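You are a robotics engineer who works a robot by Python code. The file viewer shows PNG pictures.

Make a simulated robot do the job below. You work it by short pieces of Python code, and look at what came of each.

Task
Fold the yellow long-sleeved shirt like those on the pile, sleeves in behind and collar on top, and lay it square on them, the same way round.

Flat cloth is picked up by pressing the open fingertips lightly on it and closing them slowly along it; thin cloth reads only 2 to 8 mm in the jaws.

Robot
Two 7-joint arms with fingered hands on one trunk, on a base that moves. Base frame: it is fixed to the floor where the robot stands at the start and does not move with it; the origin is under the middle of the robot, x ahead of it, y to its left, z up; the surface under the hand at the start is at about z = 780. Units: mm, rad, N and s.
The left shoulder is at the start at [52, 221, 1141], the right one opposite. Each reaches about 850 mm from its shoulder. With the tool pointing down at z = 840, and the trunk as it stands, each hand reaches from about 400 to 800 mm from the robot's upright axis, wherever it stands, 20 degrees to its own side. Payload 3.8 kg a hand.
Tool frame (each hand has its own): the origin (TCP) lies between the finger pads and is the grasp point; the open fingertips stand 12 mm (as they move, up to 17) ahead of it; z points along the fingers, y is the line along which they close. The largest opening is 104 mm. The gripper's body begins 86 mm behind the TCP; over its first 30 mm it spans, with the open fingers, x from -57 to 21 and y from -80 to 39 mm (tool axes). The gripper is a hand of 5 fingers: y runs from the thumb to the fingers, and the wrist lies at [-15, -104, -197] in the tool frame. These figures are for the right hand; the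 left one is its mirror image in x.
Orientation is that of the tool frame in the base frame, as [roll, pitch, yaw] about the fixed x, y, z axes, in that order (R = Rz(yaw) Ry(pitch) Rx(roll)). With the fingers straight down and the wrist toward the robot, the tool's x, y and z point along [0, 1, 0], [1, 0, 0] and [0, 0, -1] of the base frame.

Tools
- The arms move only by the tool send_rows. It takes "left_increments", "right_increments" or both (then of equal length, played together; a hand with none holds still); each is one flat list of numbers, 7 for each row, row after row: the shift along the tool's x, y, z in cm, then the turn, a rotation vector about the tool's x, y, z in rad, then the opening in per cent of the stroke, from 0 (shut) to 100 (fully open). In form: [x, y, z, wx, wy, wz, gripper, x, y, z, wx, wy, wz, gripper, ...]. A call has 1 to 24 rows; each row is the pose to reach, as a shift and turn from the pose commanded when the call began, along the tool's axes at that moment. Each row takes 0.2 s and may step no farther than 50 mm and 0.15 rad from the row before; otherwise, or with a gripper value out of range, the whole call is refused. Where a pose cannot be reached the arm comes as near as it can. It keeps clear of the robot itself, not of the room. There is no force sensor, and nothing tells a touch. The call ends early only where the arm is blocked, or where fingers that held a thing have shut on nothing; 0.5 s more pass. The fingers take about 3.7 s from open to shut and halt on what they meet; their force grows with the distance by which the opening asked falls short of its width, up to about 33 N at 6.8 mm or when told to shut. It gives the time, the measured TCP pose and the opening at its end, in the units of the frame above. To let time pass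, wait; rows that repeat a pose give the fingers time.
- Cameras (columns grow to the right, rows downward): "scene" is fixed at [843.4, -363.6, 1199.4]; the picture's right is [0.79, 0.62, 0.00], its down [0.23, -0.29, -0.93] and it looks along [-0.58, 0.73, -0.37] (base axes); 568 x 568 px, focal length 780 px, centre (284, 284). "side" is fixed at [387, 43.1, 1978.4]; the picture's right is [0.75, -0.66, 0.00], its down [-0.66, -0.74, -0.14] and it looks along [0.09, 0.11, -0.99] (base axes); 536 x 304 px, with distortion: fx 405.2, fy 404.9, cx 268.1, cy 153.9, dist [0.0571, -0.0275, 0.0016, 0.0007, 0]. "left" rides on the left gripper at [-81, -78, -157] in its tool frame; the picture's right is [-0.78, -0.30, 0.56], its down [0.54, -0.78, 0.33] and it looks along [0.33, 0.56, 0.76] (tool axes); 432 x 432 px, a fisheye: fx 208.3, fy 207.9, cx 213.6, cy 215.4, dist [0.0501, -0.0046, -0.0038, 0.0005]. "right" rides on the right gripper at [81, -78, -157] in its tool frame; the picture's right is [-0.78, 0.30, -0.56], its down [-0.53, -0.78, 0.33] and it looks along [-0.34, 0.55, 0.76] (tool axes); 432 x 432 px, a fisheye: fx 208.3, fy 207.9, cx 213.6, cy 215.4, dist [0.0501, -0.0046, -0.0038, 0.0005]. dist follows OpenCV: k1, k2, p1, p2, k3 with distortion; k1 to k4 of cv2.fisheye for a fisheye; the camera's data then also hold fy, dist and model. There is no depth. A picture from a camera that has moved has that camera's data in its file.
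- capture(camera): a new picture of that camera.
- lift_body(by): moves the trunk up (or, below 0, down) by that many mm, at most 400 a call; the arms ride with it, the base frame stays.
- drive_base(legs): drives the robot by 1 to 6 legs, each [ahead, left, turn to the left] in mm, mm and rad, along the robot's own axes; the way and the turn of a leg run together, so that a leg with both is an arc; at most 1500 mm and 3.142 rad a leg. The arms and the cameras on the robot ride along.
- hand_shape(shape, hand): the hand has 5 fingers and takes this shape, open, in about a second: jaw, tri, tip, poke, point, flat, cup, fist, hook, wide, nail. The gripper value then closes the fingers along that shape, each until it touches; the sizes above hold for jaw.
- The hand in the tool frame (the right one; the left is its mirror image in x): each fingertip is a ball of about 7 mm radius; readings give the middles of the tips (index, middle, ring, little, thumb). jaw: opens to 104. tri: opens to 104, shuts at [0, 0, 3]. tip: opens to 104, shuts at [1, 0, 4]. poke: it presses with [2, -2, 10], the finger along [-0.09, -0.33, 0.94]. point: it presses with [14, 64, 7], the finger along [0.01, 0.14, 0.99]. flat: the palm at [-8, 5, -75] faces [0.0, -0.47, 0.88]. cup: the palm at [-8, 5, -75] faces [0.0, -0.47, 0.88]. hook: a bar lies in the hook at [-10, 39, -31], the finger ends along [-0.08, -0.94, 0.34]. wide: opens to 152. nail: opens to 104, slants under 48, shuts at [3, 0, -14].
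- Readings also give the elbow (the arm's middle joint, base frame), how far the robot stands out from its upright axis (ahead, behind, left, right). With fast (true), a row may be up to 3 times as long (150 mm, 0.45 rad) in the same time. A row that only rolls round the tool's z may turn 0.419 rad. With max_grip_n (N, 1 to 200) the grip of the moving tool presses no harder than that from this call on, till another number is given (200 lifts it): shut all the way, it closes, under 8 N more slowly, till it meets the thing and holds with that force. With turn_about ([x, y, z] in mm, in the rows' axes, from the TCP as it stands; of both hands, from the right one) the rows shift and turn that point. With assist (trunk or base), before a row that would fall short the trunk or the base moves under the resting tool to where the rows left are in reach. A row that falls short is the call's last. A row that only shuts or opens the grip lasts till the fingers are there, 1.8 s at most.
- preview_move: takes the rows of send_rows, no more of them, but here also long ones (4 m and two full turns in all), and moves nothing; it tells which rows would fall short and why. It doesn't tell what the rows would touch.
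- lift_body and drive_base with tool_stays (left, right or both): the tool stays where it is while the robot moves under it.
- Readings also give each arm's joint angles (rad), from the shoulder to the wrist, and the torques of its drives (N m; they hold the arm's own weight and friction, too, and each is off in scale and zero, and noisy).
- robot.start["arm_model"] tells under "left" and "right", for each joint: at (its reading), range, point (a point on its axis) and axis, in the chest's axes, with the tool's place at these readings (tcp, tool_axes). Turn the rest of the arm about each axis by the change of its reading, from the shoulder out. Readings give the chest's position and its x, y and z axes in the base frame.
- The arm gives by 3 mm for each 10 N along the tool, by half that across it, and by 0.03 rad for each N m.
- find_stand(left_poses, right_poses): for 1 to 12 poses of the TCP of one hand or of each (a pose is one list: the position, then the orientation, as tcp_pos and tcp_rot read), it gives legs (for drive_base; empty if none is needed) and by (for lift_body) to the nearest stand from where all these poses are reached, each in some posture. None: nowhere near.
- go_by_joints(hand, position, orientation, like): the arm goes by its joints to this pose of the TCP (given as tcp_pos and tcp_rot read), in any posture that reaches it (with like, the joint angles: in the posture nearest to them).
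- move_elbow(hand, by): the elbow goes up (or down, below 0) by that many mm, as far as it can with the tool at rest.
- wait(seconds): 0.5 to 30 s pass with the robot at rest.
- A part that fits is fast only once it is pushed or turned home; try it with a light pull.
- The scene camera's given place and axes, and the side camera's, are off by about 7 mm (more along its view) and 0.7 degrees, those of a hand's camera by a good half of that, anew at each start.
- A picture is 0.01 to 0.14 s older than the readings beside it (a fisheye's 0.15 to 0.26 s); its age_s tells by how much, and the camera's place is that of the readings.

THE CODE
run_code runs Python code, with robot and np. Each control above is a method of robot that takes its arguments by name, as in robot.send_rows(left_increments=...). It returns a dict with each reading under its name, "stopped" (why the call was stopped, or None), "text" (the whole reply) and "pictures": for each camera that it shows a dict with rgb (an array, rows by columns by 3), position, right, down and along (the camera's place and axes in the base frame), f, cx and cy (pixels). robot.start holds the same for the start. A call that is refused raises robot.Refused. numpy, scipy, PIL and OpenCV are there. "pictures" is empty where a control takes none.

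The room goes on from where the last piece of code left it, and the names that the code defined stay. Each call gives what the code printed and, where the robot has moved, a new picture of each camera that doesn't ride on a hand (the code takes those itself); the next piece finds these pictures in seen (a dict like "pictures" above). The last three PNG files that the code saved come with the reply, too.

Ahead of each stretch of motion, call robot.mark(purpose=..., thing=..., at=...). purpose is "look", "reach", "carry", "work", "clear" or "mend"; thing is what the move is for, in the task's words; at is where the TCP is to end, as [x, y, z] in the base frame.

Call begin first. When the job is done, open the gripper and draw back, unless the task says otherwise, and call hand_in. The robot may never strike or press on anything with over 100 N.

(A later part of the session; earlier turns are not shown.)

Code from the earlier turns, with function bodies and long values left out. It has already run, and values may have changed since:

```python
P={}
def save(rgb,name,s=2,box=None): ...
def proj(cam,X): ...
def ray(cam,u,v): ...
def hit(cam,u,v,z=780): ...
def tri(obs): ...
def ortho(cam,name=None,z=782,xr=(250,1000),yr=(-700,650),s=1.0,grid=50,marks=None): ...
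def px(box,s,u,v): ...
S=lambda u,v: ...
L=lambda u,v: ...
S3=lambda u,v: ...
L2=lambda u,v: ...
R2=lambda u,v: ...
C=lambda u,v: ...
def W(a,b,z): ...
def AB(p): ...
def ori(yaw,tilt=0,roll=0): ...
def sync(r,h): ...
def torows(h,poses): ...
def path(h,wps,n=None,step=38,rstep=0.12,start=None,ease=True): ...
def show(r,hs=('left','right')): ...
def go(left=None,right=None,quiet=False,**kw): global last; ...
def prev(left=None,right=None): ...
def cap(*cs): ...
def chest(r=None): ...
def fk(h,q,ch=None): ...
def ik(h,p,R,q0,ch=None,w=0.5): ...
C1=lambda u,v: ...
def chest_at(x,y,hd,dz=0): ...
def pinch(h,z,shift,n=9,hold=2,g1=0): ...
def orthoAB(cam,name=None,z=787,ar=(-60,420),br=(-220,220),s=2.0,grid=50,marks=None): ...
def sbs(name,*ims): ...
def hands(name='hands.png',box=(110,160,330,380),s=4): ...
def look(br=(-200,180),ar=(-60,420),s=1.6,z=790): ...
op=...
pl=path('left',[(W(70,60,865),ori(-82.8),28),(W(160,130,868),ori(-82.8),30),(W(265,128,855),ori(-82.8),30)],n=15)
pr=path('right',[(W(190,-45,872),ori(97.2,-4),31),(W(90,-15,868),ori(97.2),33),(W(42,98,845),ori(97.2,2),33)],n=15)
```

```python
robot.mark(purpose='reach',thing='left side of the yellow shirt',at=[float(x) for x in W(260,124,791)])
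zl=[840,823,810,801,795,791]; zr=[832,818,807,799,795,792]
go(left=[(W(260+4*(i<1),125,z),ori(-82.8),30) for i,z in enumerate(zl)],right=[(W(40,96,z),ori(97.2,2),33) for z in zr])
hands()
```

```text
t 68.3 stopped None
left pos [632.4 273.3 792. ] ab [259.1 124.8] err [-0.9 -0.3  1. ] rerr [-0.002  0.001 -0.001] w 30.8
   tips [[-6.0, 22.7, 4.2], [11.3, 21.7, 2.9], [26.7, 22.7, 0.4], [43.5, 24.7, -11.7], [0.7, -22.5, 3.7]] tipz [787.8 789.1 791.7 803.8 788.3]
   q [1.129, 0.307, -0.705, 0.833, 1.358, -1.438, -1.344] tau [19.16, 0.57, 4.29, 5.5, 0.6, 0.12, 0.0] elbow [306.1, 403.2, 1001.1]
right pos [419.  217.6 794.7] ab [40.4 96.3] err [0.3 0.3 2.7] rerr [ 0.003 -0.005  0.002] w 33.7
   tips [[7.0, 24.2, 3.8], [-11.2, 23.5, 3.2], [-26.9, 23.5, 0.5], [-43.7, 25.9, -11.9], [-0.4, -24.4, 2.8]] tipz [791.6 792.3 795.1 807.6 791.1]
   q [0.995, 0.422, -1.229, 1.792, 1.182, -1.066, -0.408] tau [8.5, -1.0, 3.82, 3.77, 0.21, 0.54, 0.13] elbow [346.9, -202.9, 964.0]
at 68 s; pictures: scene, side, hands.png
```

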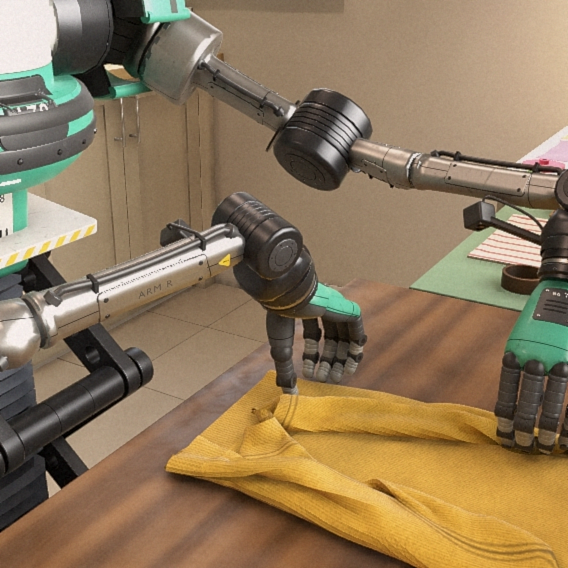

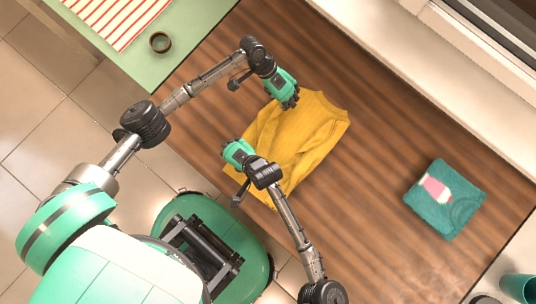

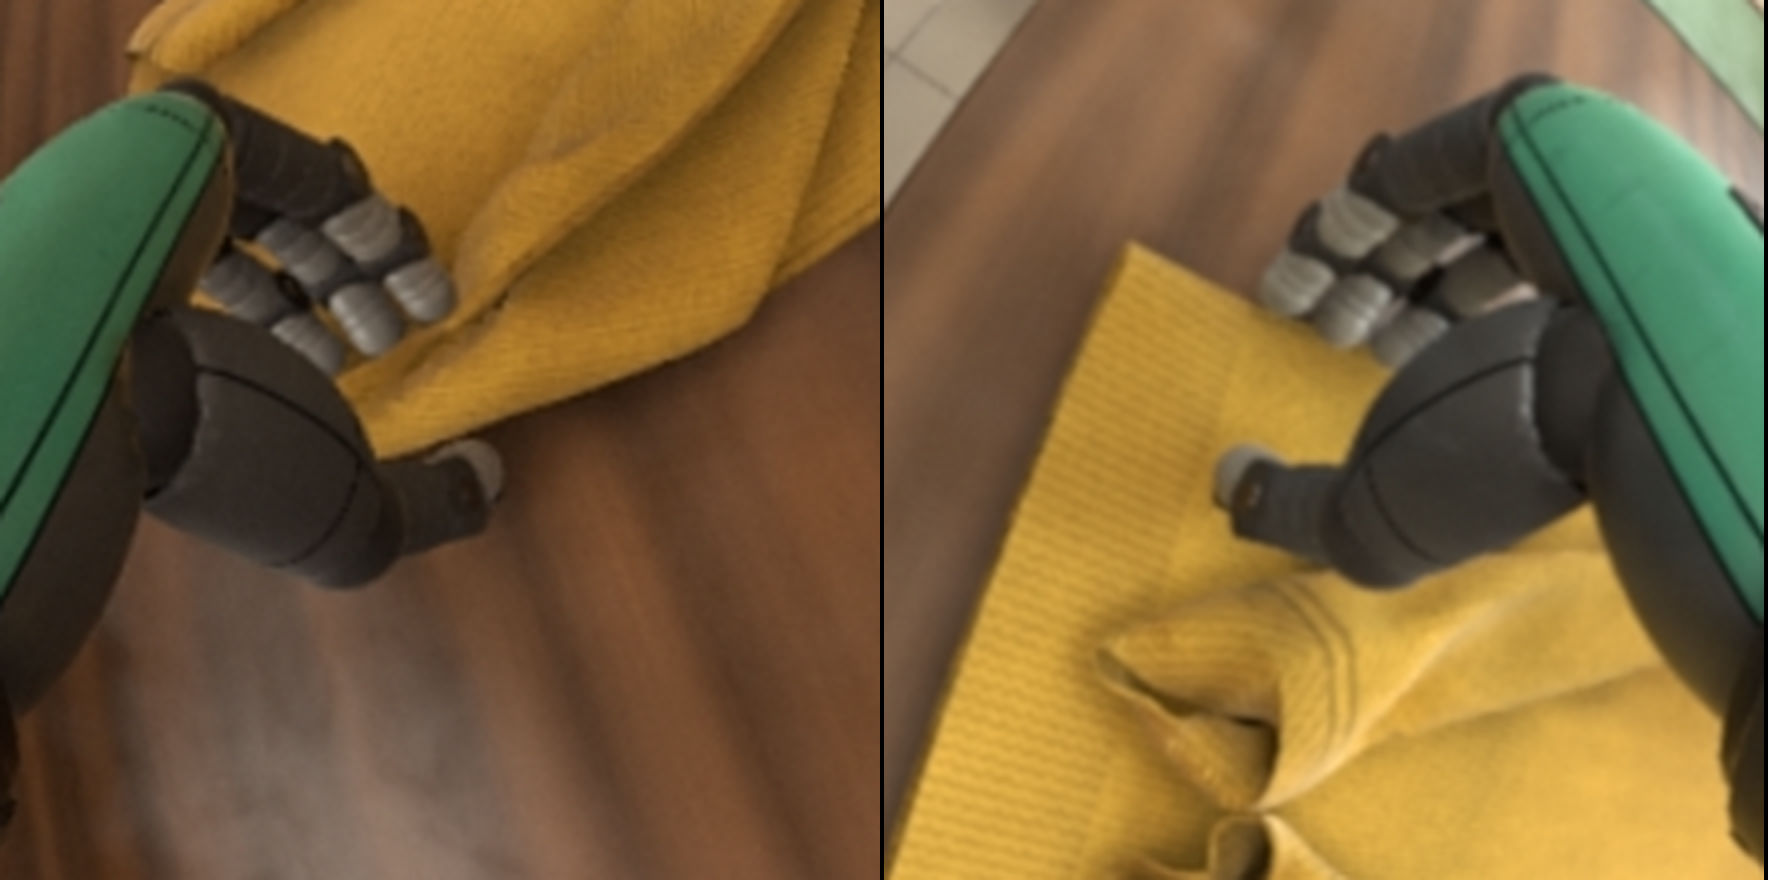

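```python
go(left=pinch('left',790,11,n=9),right=pinch('right',792.3,-14,n=9),max_grip_n=14)
hands('a.png')
```

```text
t 70.9 stopped None
left pos [634.6 263.4 791.5] ab [260.  114.7] err [-0.1  0.7  1.5] rerr [-0.002  0.001 -0.001] w 10.1
   tips [[-6.2, 12.1, 3.7], [11.0, 10.2, 2.9], [27.6, 7.5, 0.5], [41.5, 10.5, -12.0], [-2.1, -4.1, -0.7]] tipz [787.8 788.6 791.  803.6 792.2]
   q [1.133, 0.288, -0.71, 0.826, 1.349, -1.429, -1.333] tau [18.18, 0.18, 3.66, 5.63, 0.54, 0.12, 0.03] elbow [308.1, 396.8, 1000.9]
right pos [420.5 203.9 793.2] ab [40.2 82.5] err [0.1 0.5 0.9] rerr [-0.004 -0.     0.002] w 7.7
   tips [[5.5, 10.0, 3.7], [-10.4, 9.4, 2.3], [-26.0, 6.5, -0.1], [-42.7, 8.5, -12.2], [1.8, -2.1, -0.1]] tipz [789.9 791.3 793.6 805.7 793.2]
   q [0.979, 0.468, -1.215, 1.817, 1.206, -1.059, -0.436] tau [9.33, -0.26, 5.23, 4.61, 0.24, 0.55, 0.0] elbow [343.1, -215.9, 964.0]
at 71 s; pictures: scene, side, a.png
```

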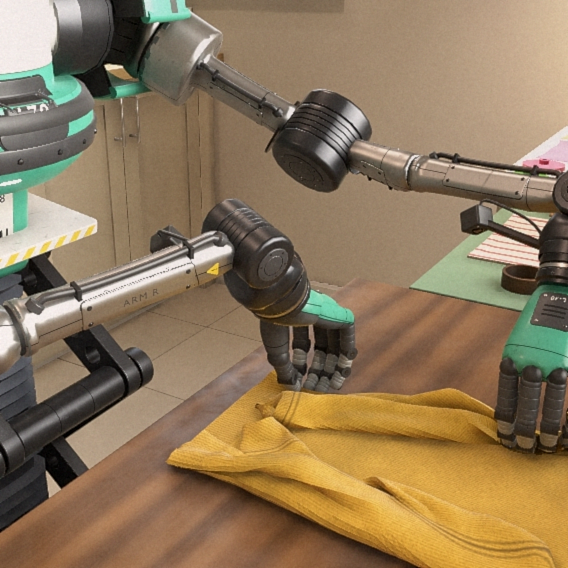

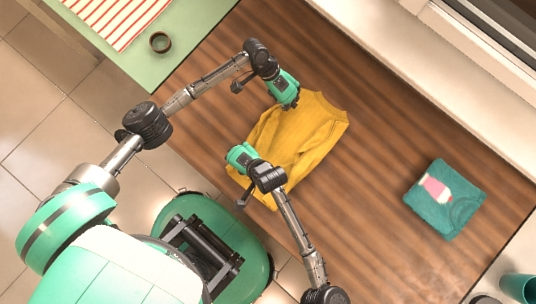

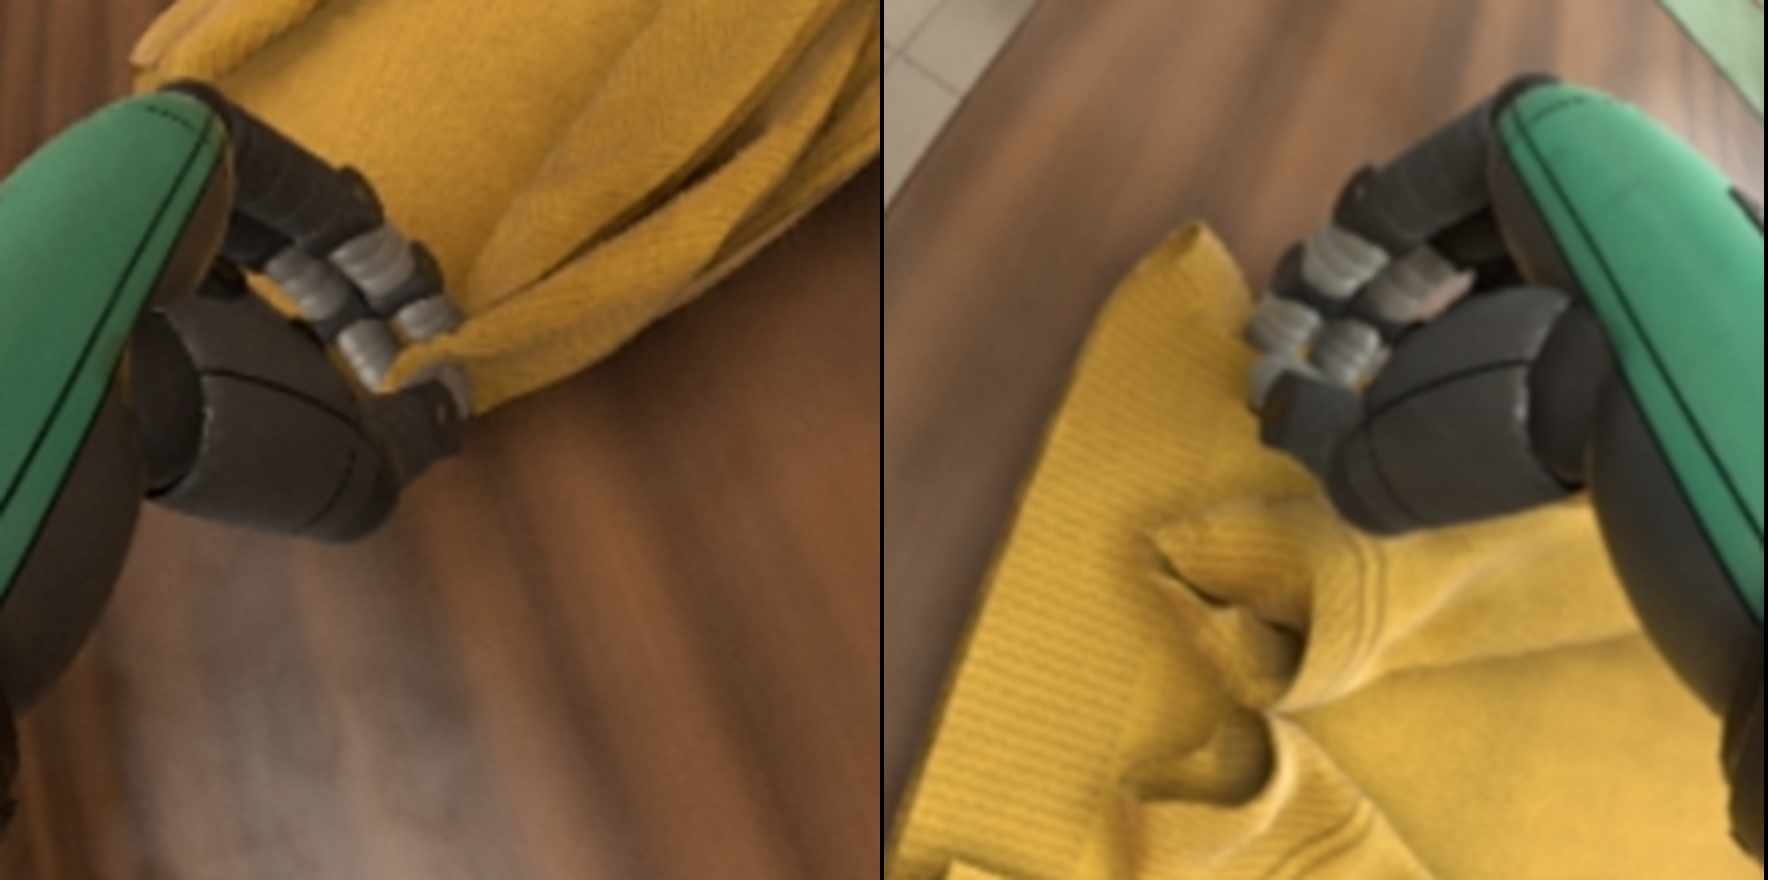

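```python
robot.mark(purpose='work',thing='left side of the yellow shirt',at=[float(x) for x in W(262,35,810)])
pl=path('left',[(W(260,106,815),ori(-82.8,-4),0),(W(261,85,828),ori(-82.8,-13),0)],n=7)
pr=path('right',[(W(40,79,808),ori(97.2,5),0),(W(40,68,817),ori(97.2,11),0)],n=7)
go(left=pl,right=pr)
look()
```

```text
t 72.7 stopped None
left pos [639.1 234.1 828.3] ab [260.8  85.1] err [-0.2  0.1  0.3] rerr [-0.    -0.003  0.   ] w 8.8
   tips [[-5.3, 13.0, 4.1], [9.9, 9.1, 2.9], [26.5, 5.6, 0.6], [42.9, 7.1, -11.7], [-1.9, -2.6, 0.1]] tipz [821.4 823.4 826.4 838.  828.8]
   q [1.244, 0.208, -0.833, 0.873, 1.192, -1.508, -1.117] tau [21.3, -0.37, 4.97, 5.81, 0.49, 0.14, 0.07] elbow [328.3, 374.1, 1026.0]
right pos [422.3 189.7 816.9] ab [40.2 68.2] err [ 0.1  0.2 -0.1] rerr [-0.004  0.002  0.001] w 3.7
   tips [[5.5, 9.2, 4.1], [-11.0, 7.2, 3.2], [-28.8, 4.2, 0.7], [-43.3, 4.9, -12.0], [1.8, -2.1, -0.1]] tipz [814.7 815.1 817.  829.5 816.6]
   q [0.911, 0.581, -1.124, 1.899, 1.342, -0.963, -0.557] tau [9.58, -0.8, 6.24, 4.76, 0.6, 0.92, 0.01] elbow [325.8, -250.0, 963.1]
at 73 s; pictures: scene, side, a.png, b.png, c.png
```

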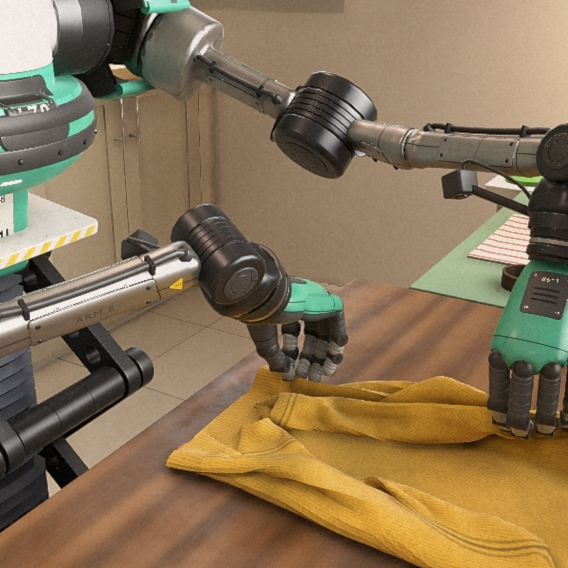

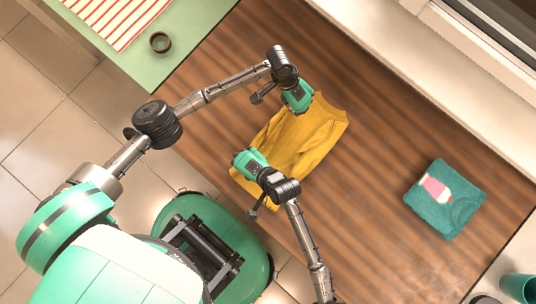

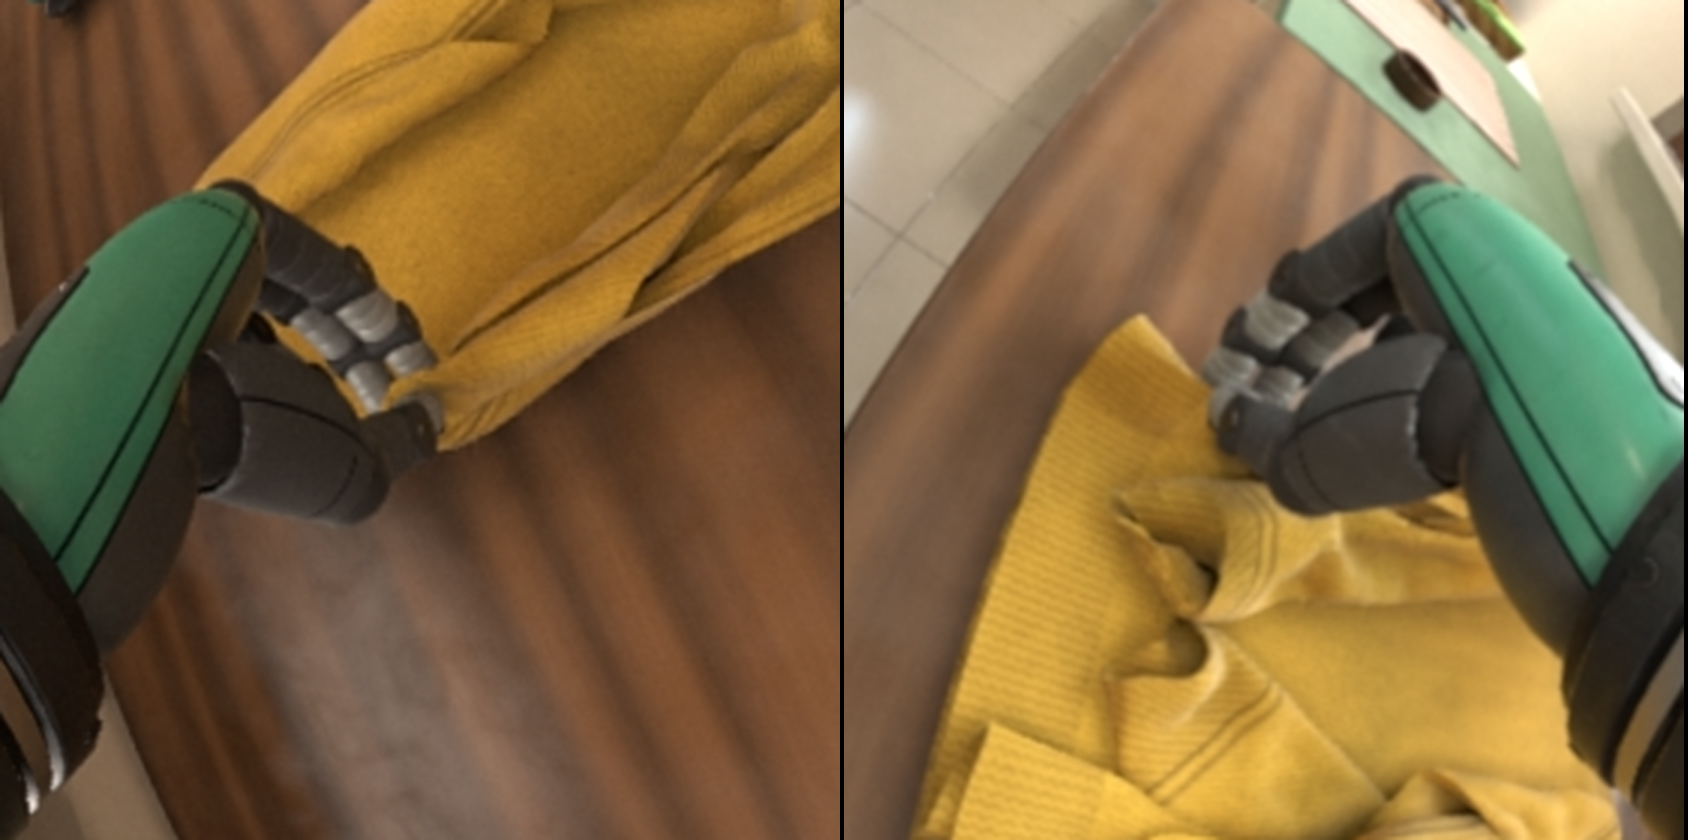

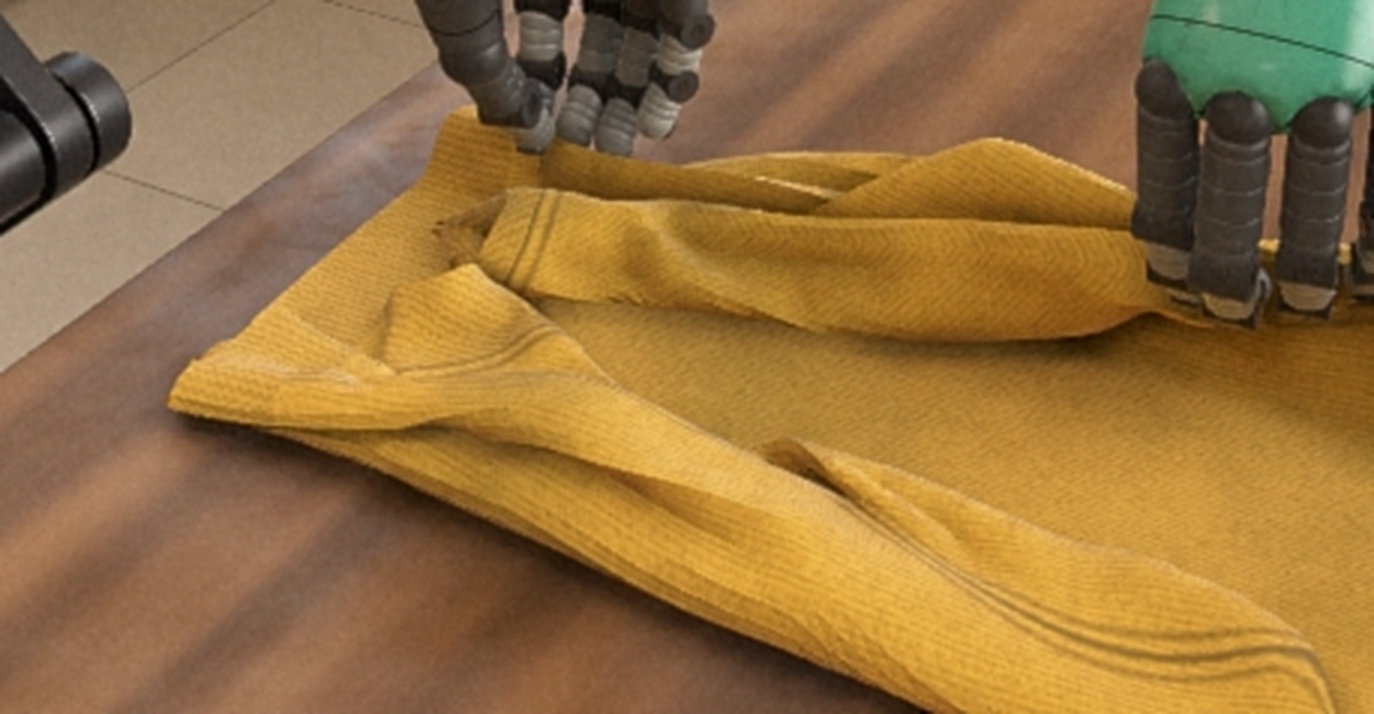

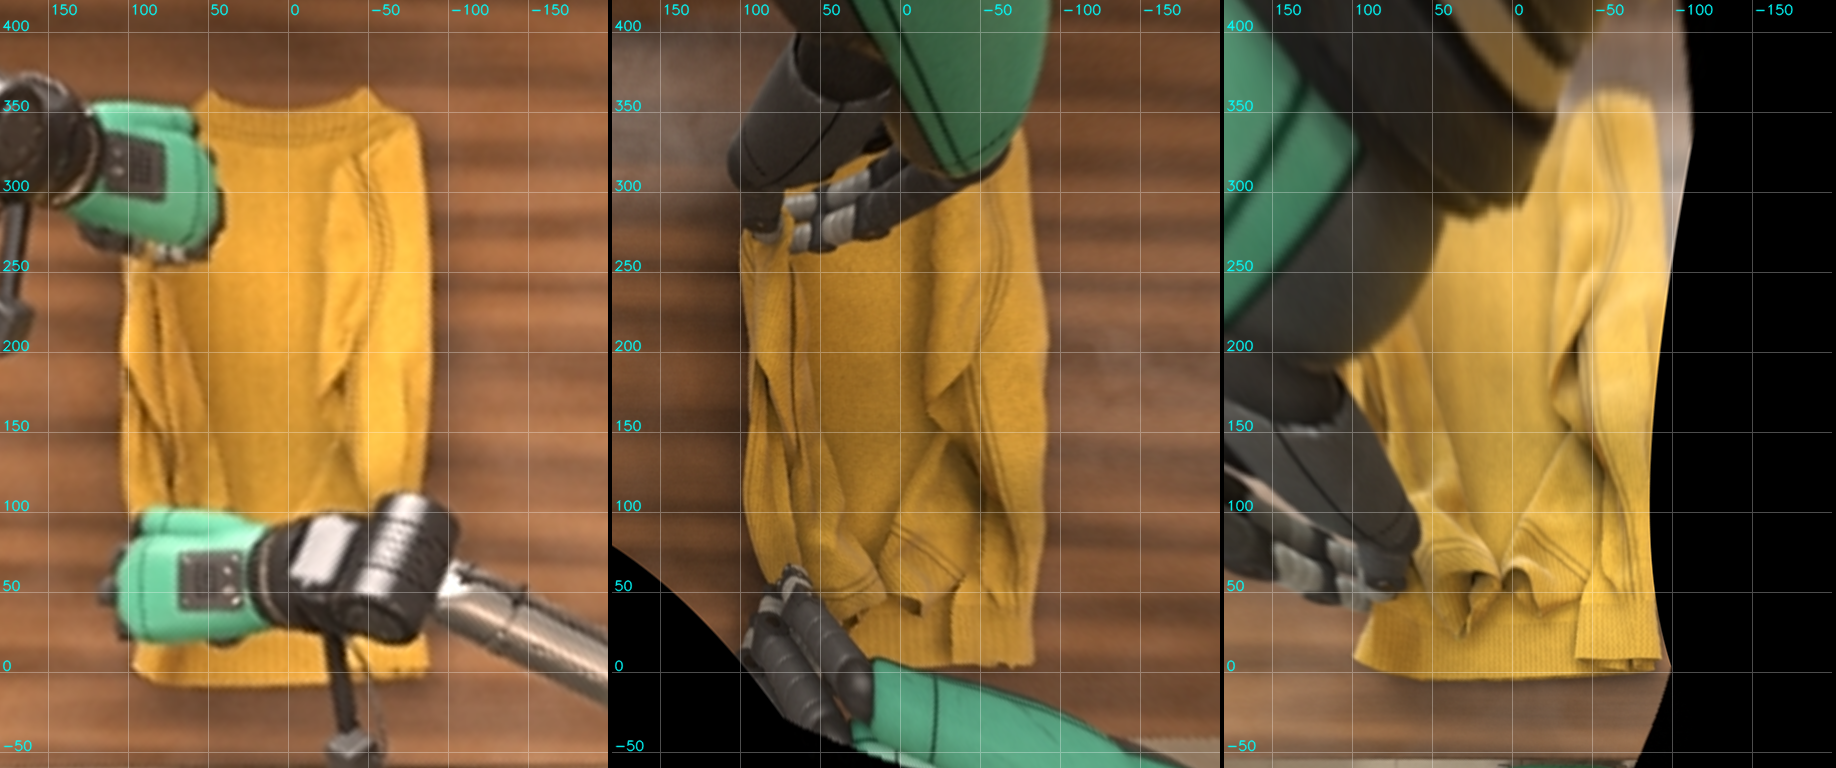

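```python
pl=path('left',[(W(262,60,826),ori(-82.8,-23),0),(W(262,40,812),ori(-82.8,-30),0)],n=7)
pr=path('right',[(W(38,50,817),ori(97.2,17),0),(W(37,36,808),ori(97.2,22),0)],n=7)
go(left=pl,right=pr)
look()
```

```text
t 74.8 stopped None
left pos [645.1 189.5 811.8] ab [261.2  40.1] err [-0.8 -0.  -0.2] rerr [-0.002  0.001 -0.004] w 8.1
   tips [[-6.3, 11.7, 4.3], [11.7, 9.3, 2.7], [26.5, 5.6, 0.6], [42.9, 7.1, -11.7], [-2.1, -3.6, -0.8]] tipz [802.2 804.9 808.6 818.5 814.3]
   q [1.407, -0.063, -1.119, 0.536, 1.117, -1.463, -1.035] tau [21.42, -1.4, 4.66, 4.61, -0.12, 0.11, 0.06] elbow [351.0, 292.9, 1065.0]
right pos [423.5 157.6 808.3] ab [37.3 36.2] err [0.3 0.2 0.3] rerr [-0.004 -0.001 -0.001] w 3.7
   tips [[5.5, 9.2, 4.1], [-11.0, 7.2, 3.2], [-28.8, 4.2, 0.7], [-43.3, 4.9, -12.0], [1.8, -2.1, -0.1]] tipz [808.  808.1 809.3 821.3 807.6]
   q [0.74, 0.723, -1.012, 1.915, 1.599, -0.824, -0.888] tau [9.0, 1.3, 5.99, 5.93, 0.7, 0.78, 0.1] elbow [287.9, -290.9, 954.1]
at 75 s; pictures: scene, side, a.png, b.png, c.png
```

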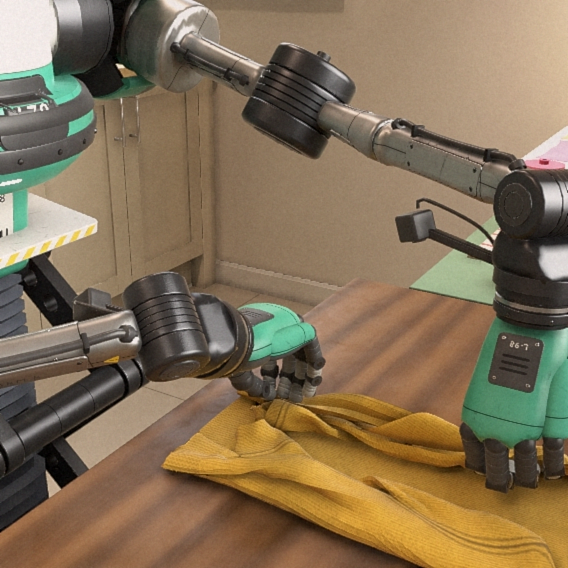

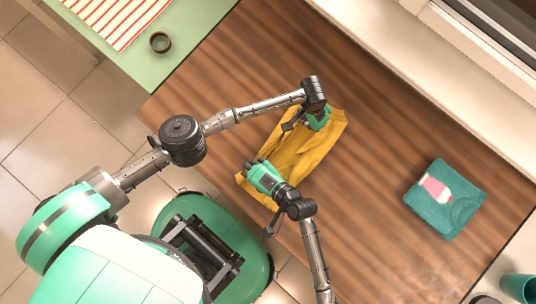

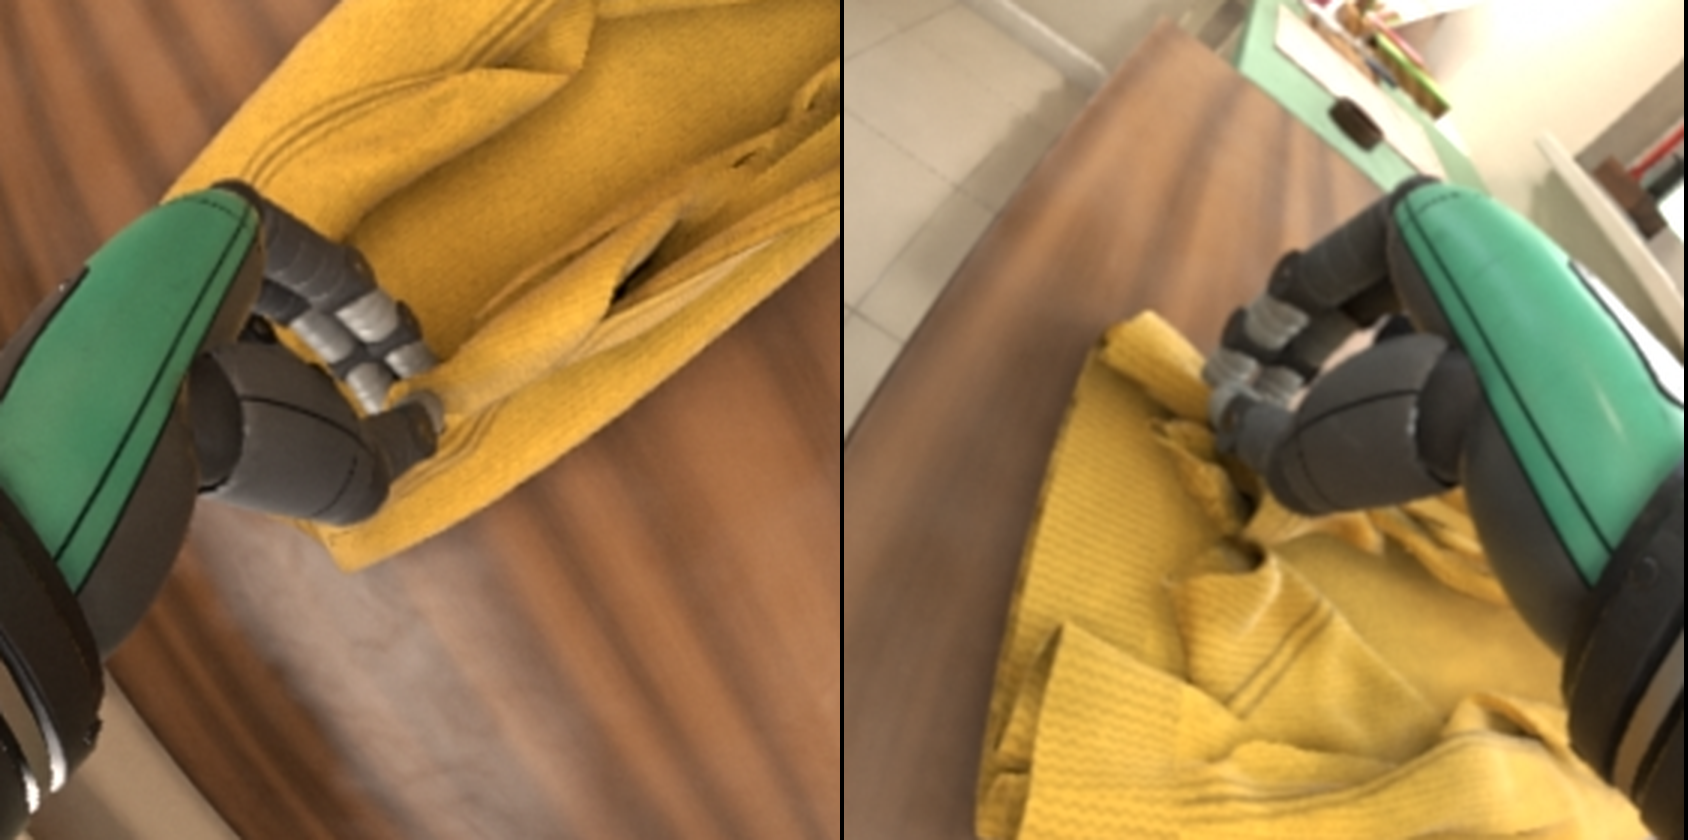

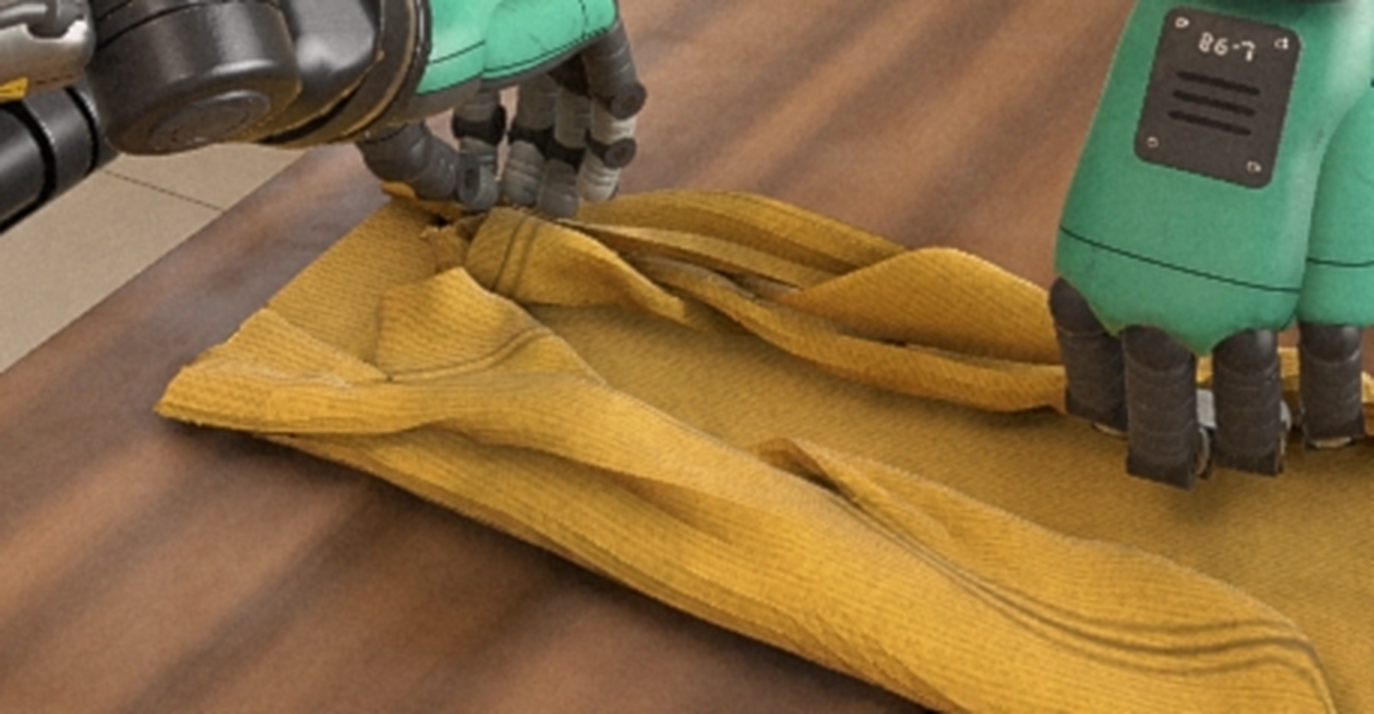

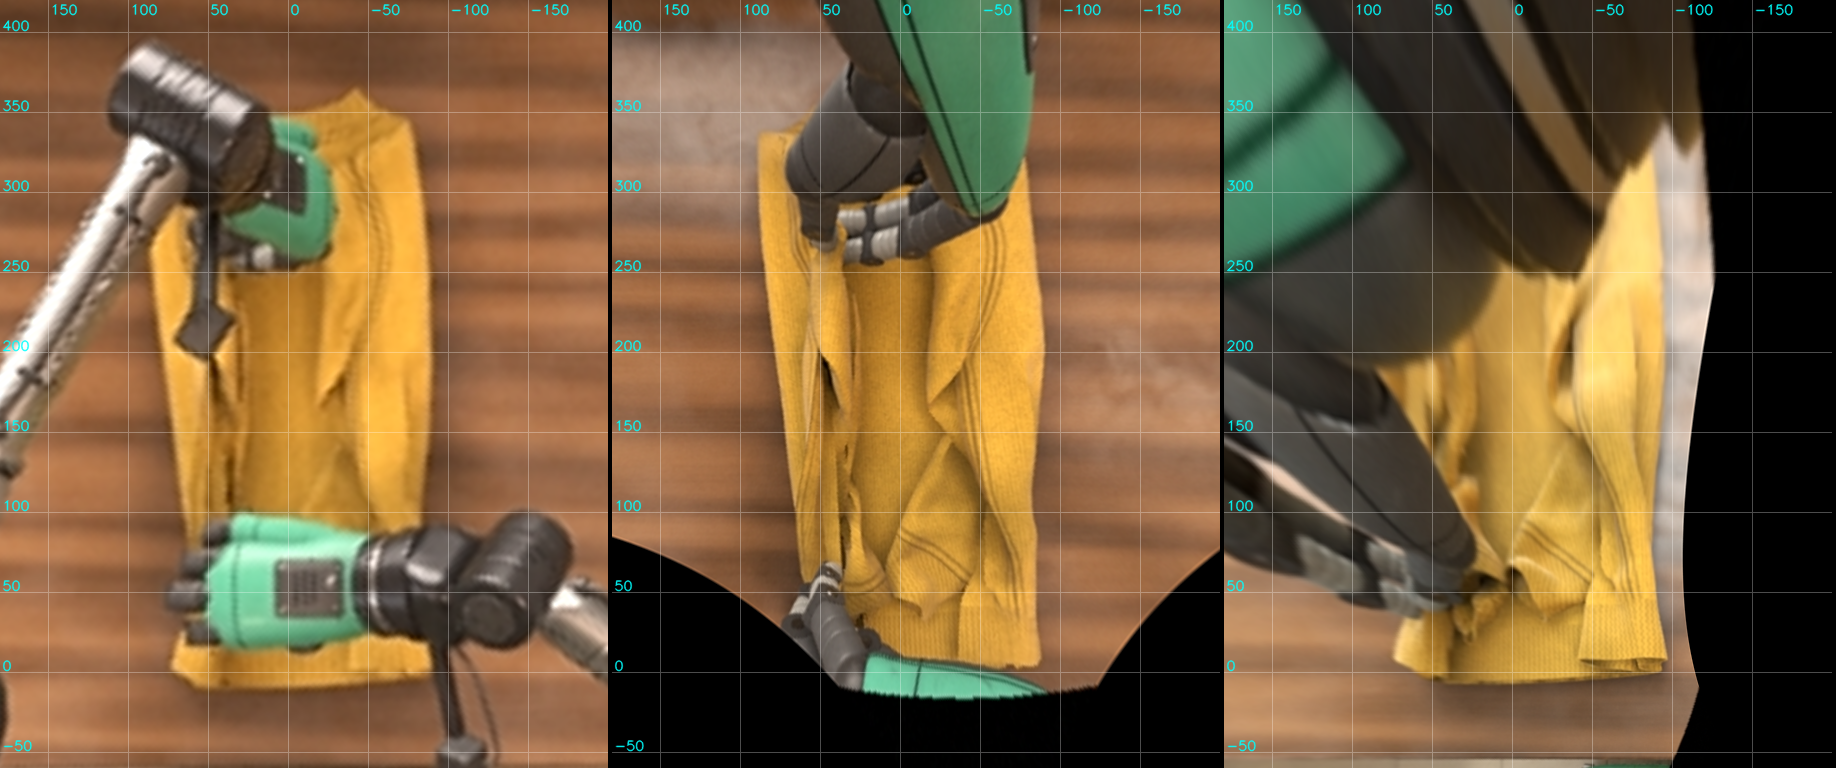

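```python
pl=path('left',[(W(262,36,806),ori(-82.8,-30),0)],n=4)
pr=path('right',[(W(37,39,800),ori(97.2,18),0)],n=4)
go(left=pl,right=pr,quiet=True)
robot.mark(purpose='clear',thing='left side of the yellow shirt',at=[float(x) for x in W(258,16,860)])
ol=[(W(262,35,806),ori(-82.8,-30),9),(W(262,32,807),ori(-82.8,-29),17),(W(262,27,809),ori(-82.8,-27),24),(W(262,20,814),ori(-82.8,-24),27),(W(262,14,828),ori(-82.8,-18),28),(W(265,20,850),ori(-82.8,-11),30),(W(270,40,875),ori(-80,-4),32)]
orr=[(W(37,38,800),ori(97.2,17),8),(W(37,35,800),ori(97.2,14),16),(W(37,31,802),ori(97.2,11),22),(W(37,27,806),ori(97.2,8),26),(W(37,23,816),ori(97.2,4),26),(W(40,18,838),ori(97.2,2),28),(W(55,-5,868),ori(94,0),30)]
go(left=ol,right=orr,quiet=True)
robot.mark(purpose='reach',thing='shoulders of the yellow shirt',at=[float(x) for x in W(300,-90,900)])
pl=path('left',[(W(290,105,900),ori(-55),36)],n=11)
pr=path('right',[(W(150,-95,900),ori(82),33),(W(290,-105,900),ori(69.4),36)],n=11)
go(left=pl,right=pr)
look()
```

```text
t 82.0 stopped None
left pos [665.2 257.4 900.5] ab [289.6 104.9] err [-0.4 -0.1  0.5] rerr [ 0.002  0.004 -0.002] w 36.3
   tips [[-5.8, 25.9, 4.0], [11.3, 25.6, 4.5], [28.1, 26.2, 0.4], [43.7, 28.1, -11.9], [1.0, -25.3, 3.2]] tipz [896.4 896.  900.2 912.5 897.3]
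   q [1.37, 0.517, -1.087, 1.148, 1.517, -1.166, -0.602] tau [20.57, 0.64, 7.69, 3.5, 0.46, 0.5, 0.04] elbow [306.0, 455.1, 1063.0]
right pos [692.1  49.7 899.5] ab [ 290.3 -104.5] err [ 0.2  0.5 -0.5] rerr [0.002 0.004 0.002] w 37.0
   tips [[6.2, 26.4, 3.7], [-11.2, 26.0, 3.7], [-27.2, 25.8, 0.8], [-42.1, 28.2, -11.9], [-0.5, -25.1, 3.1]] tipz [895.8 895.7 898.6 911.2 896.4]
   q [1.311, 0.487, -0.967, 1.133, 1.436, -1.227, -0.627] tau [15.85, -0.3, 6.9, 4.2, 0.54, 0.8, -0.01] elbow [389.0, -219.0, 1049.9]
at 82 s; pictures: scene, side, a.png, b.png, c.png
```

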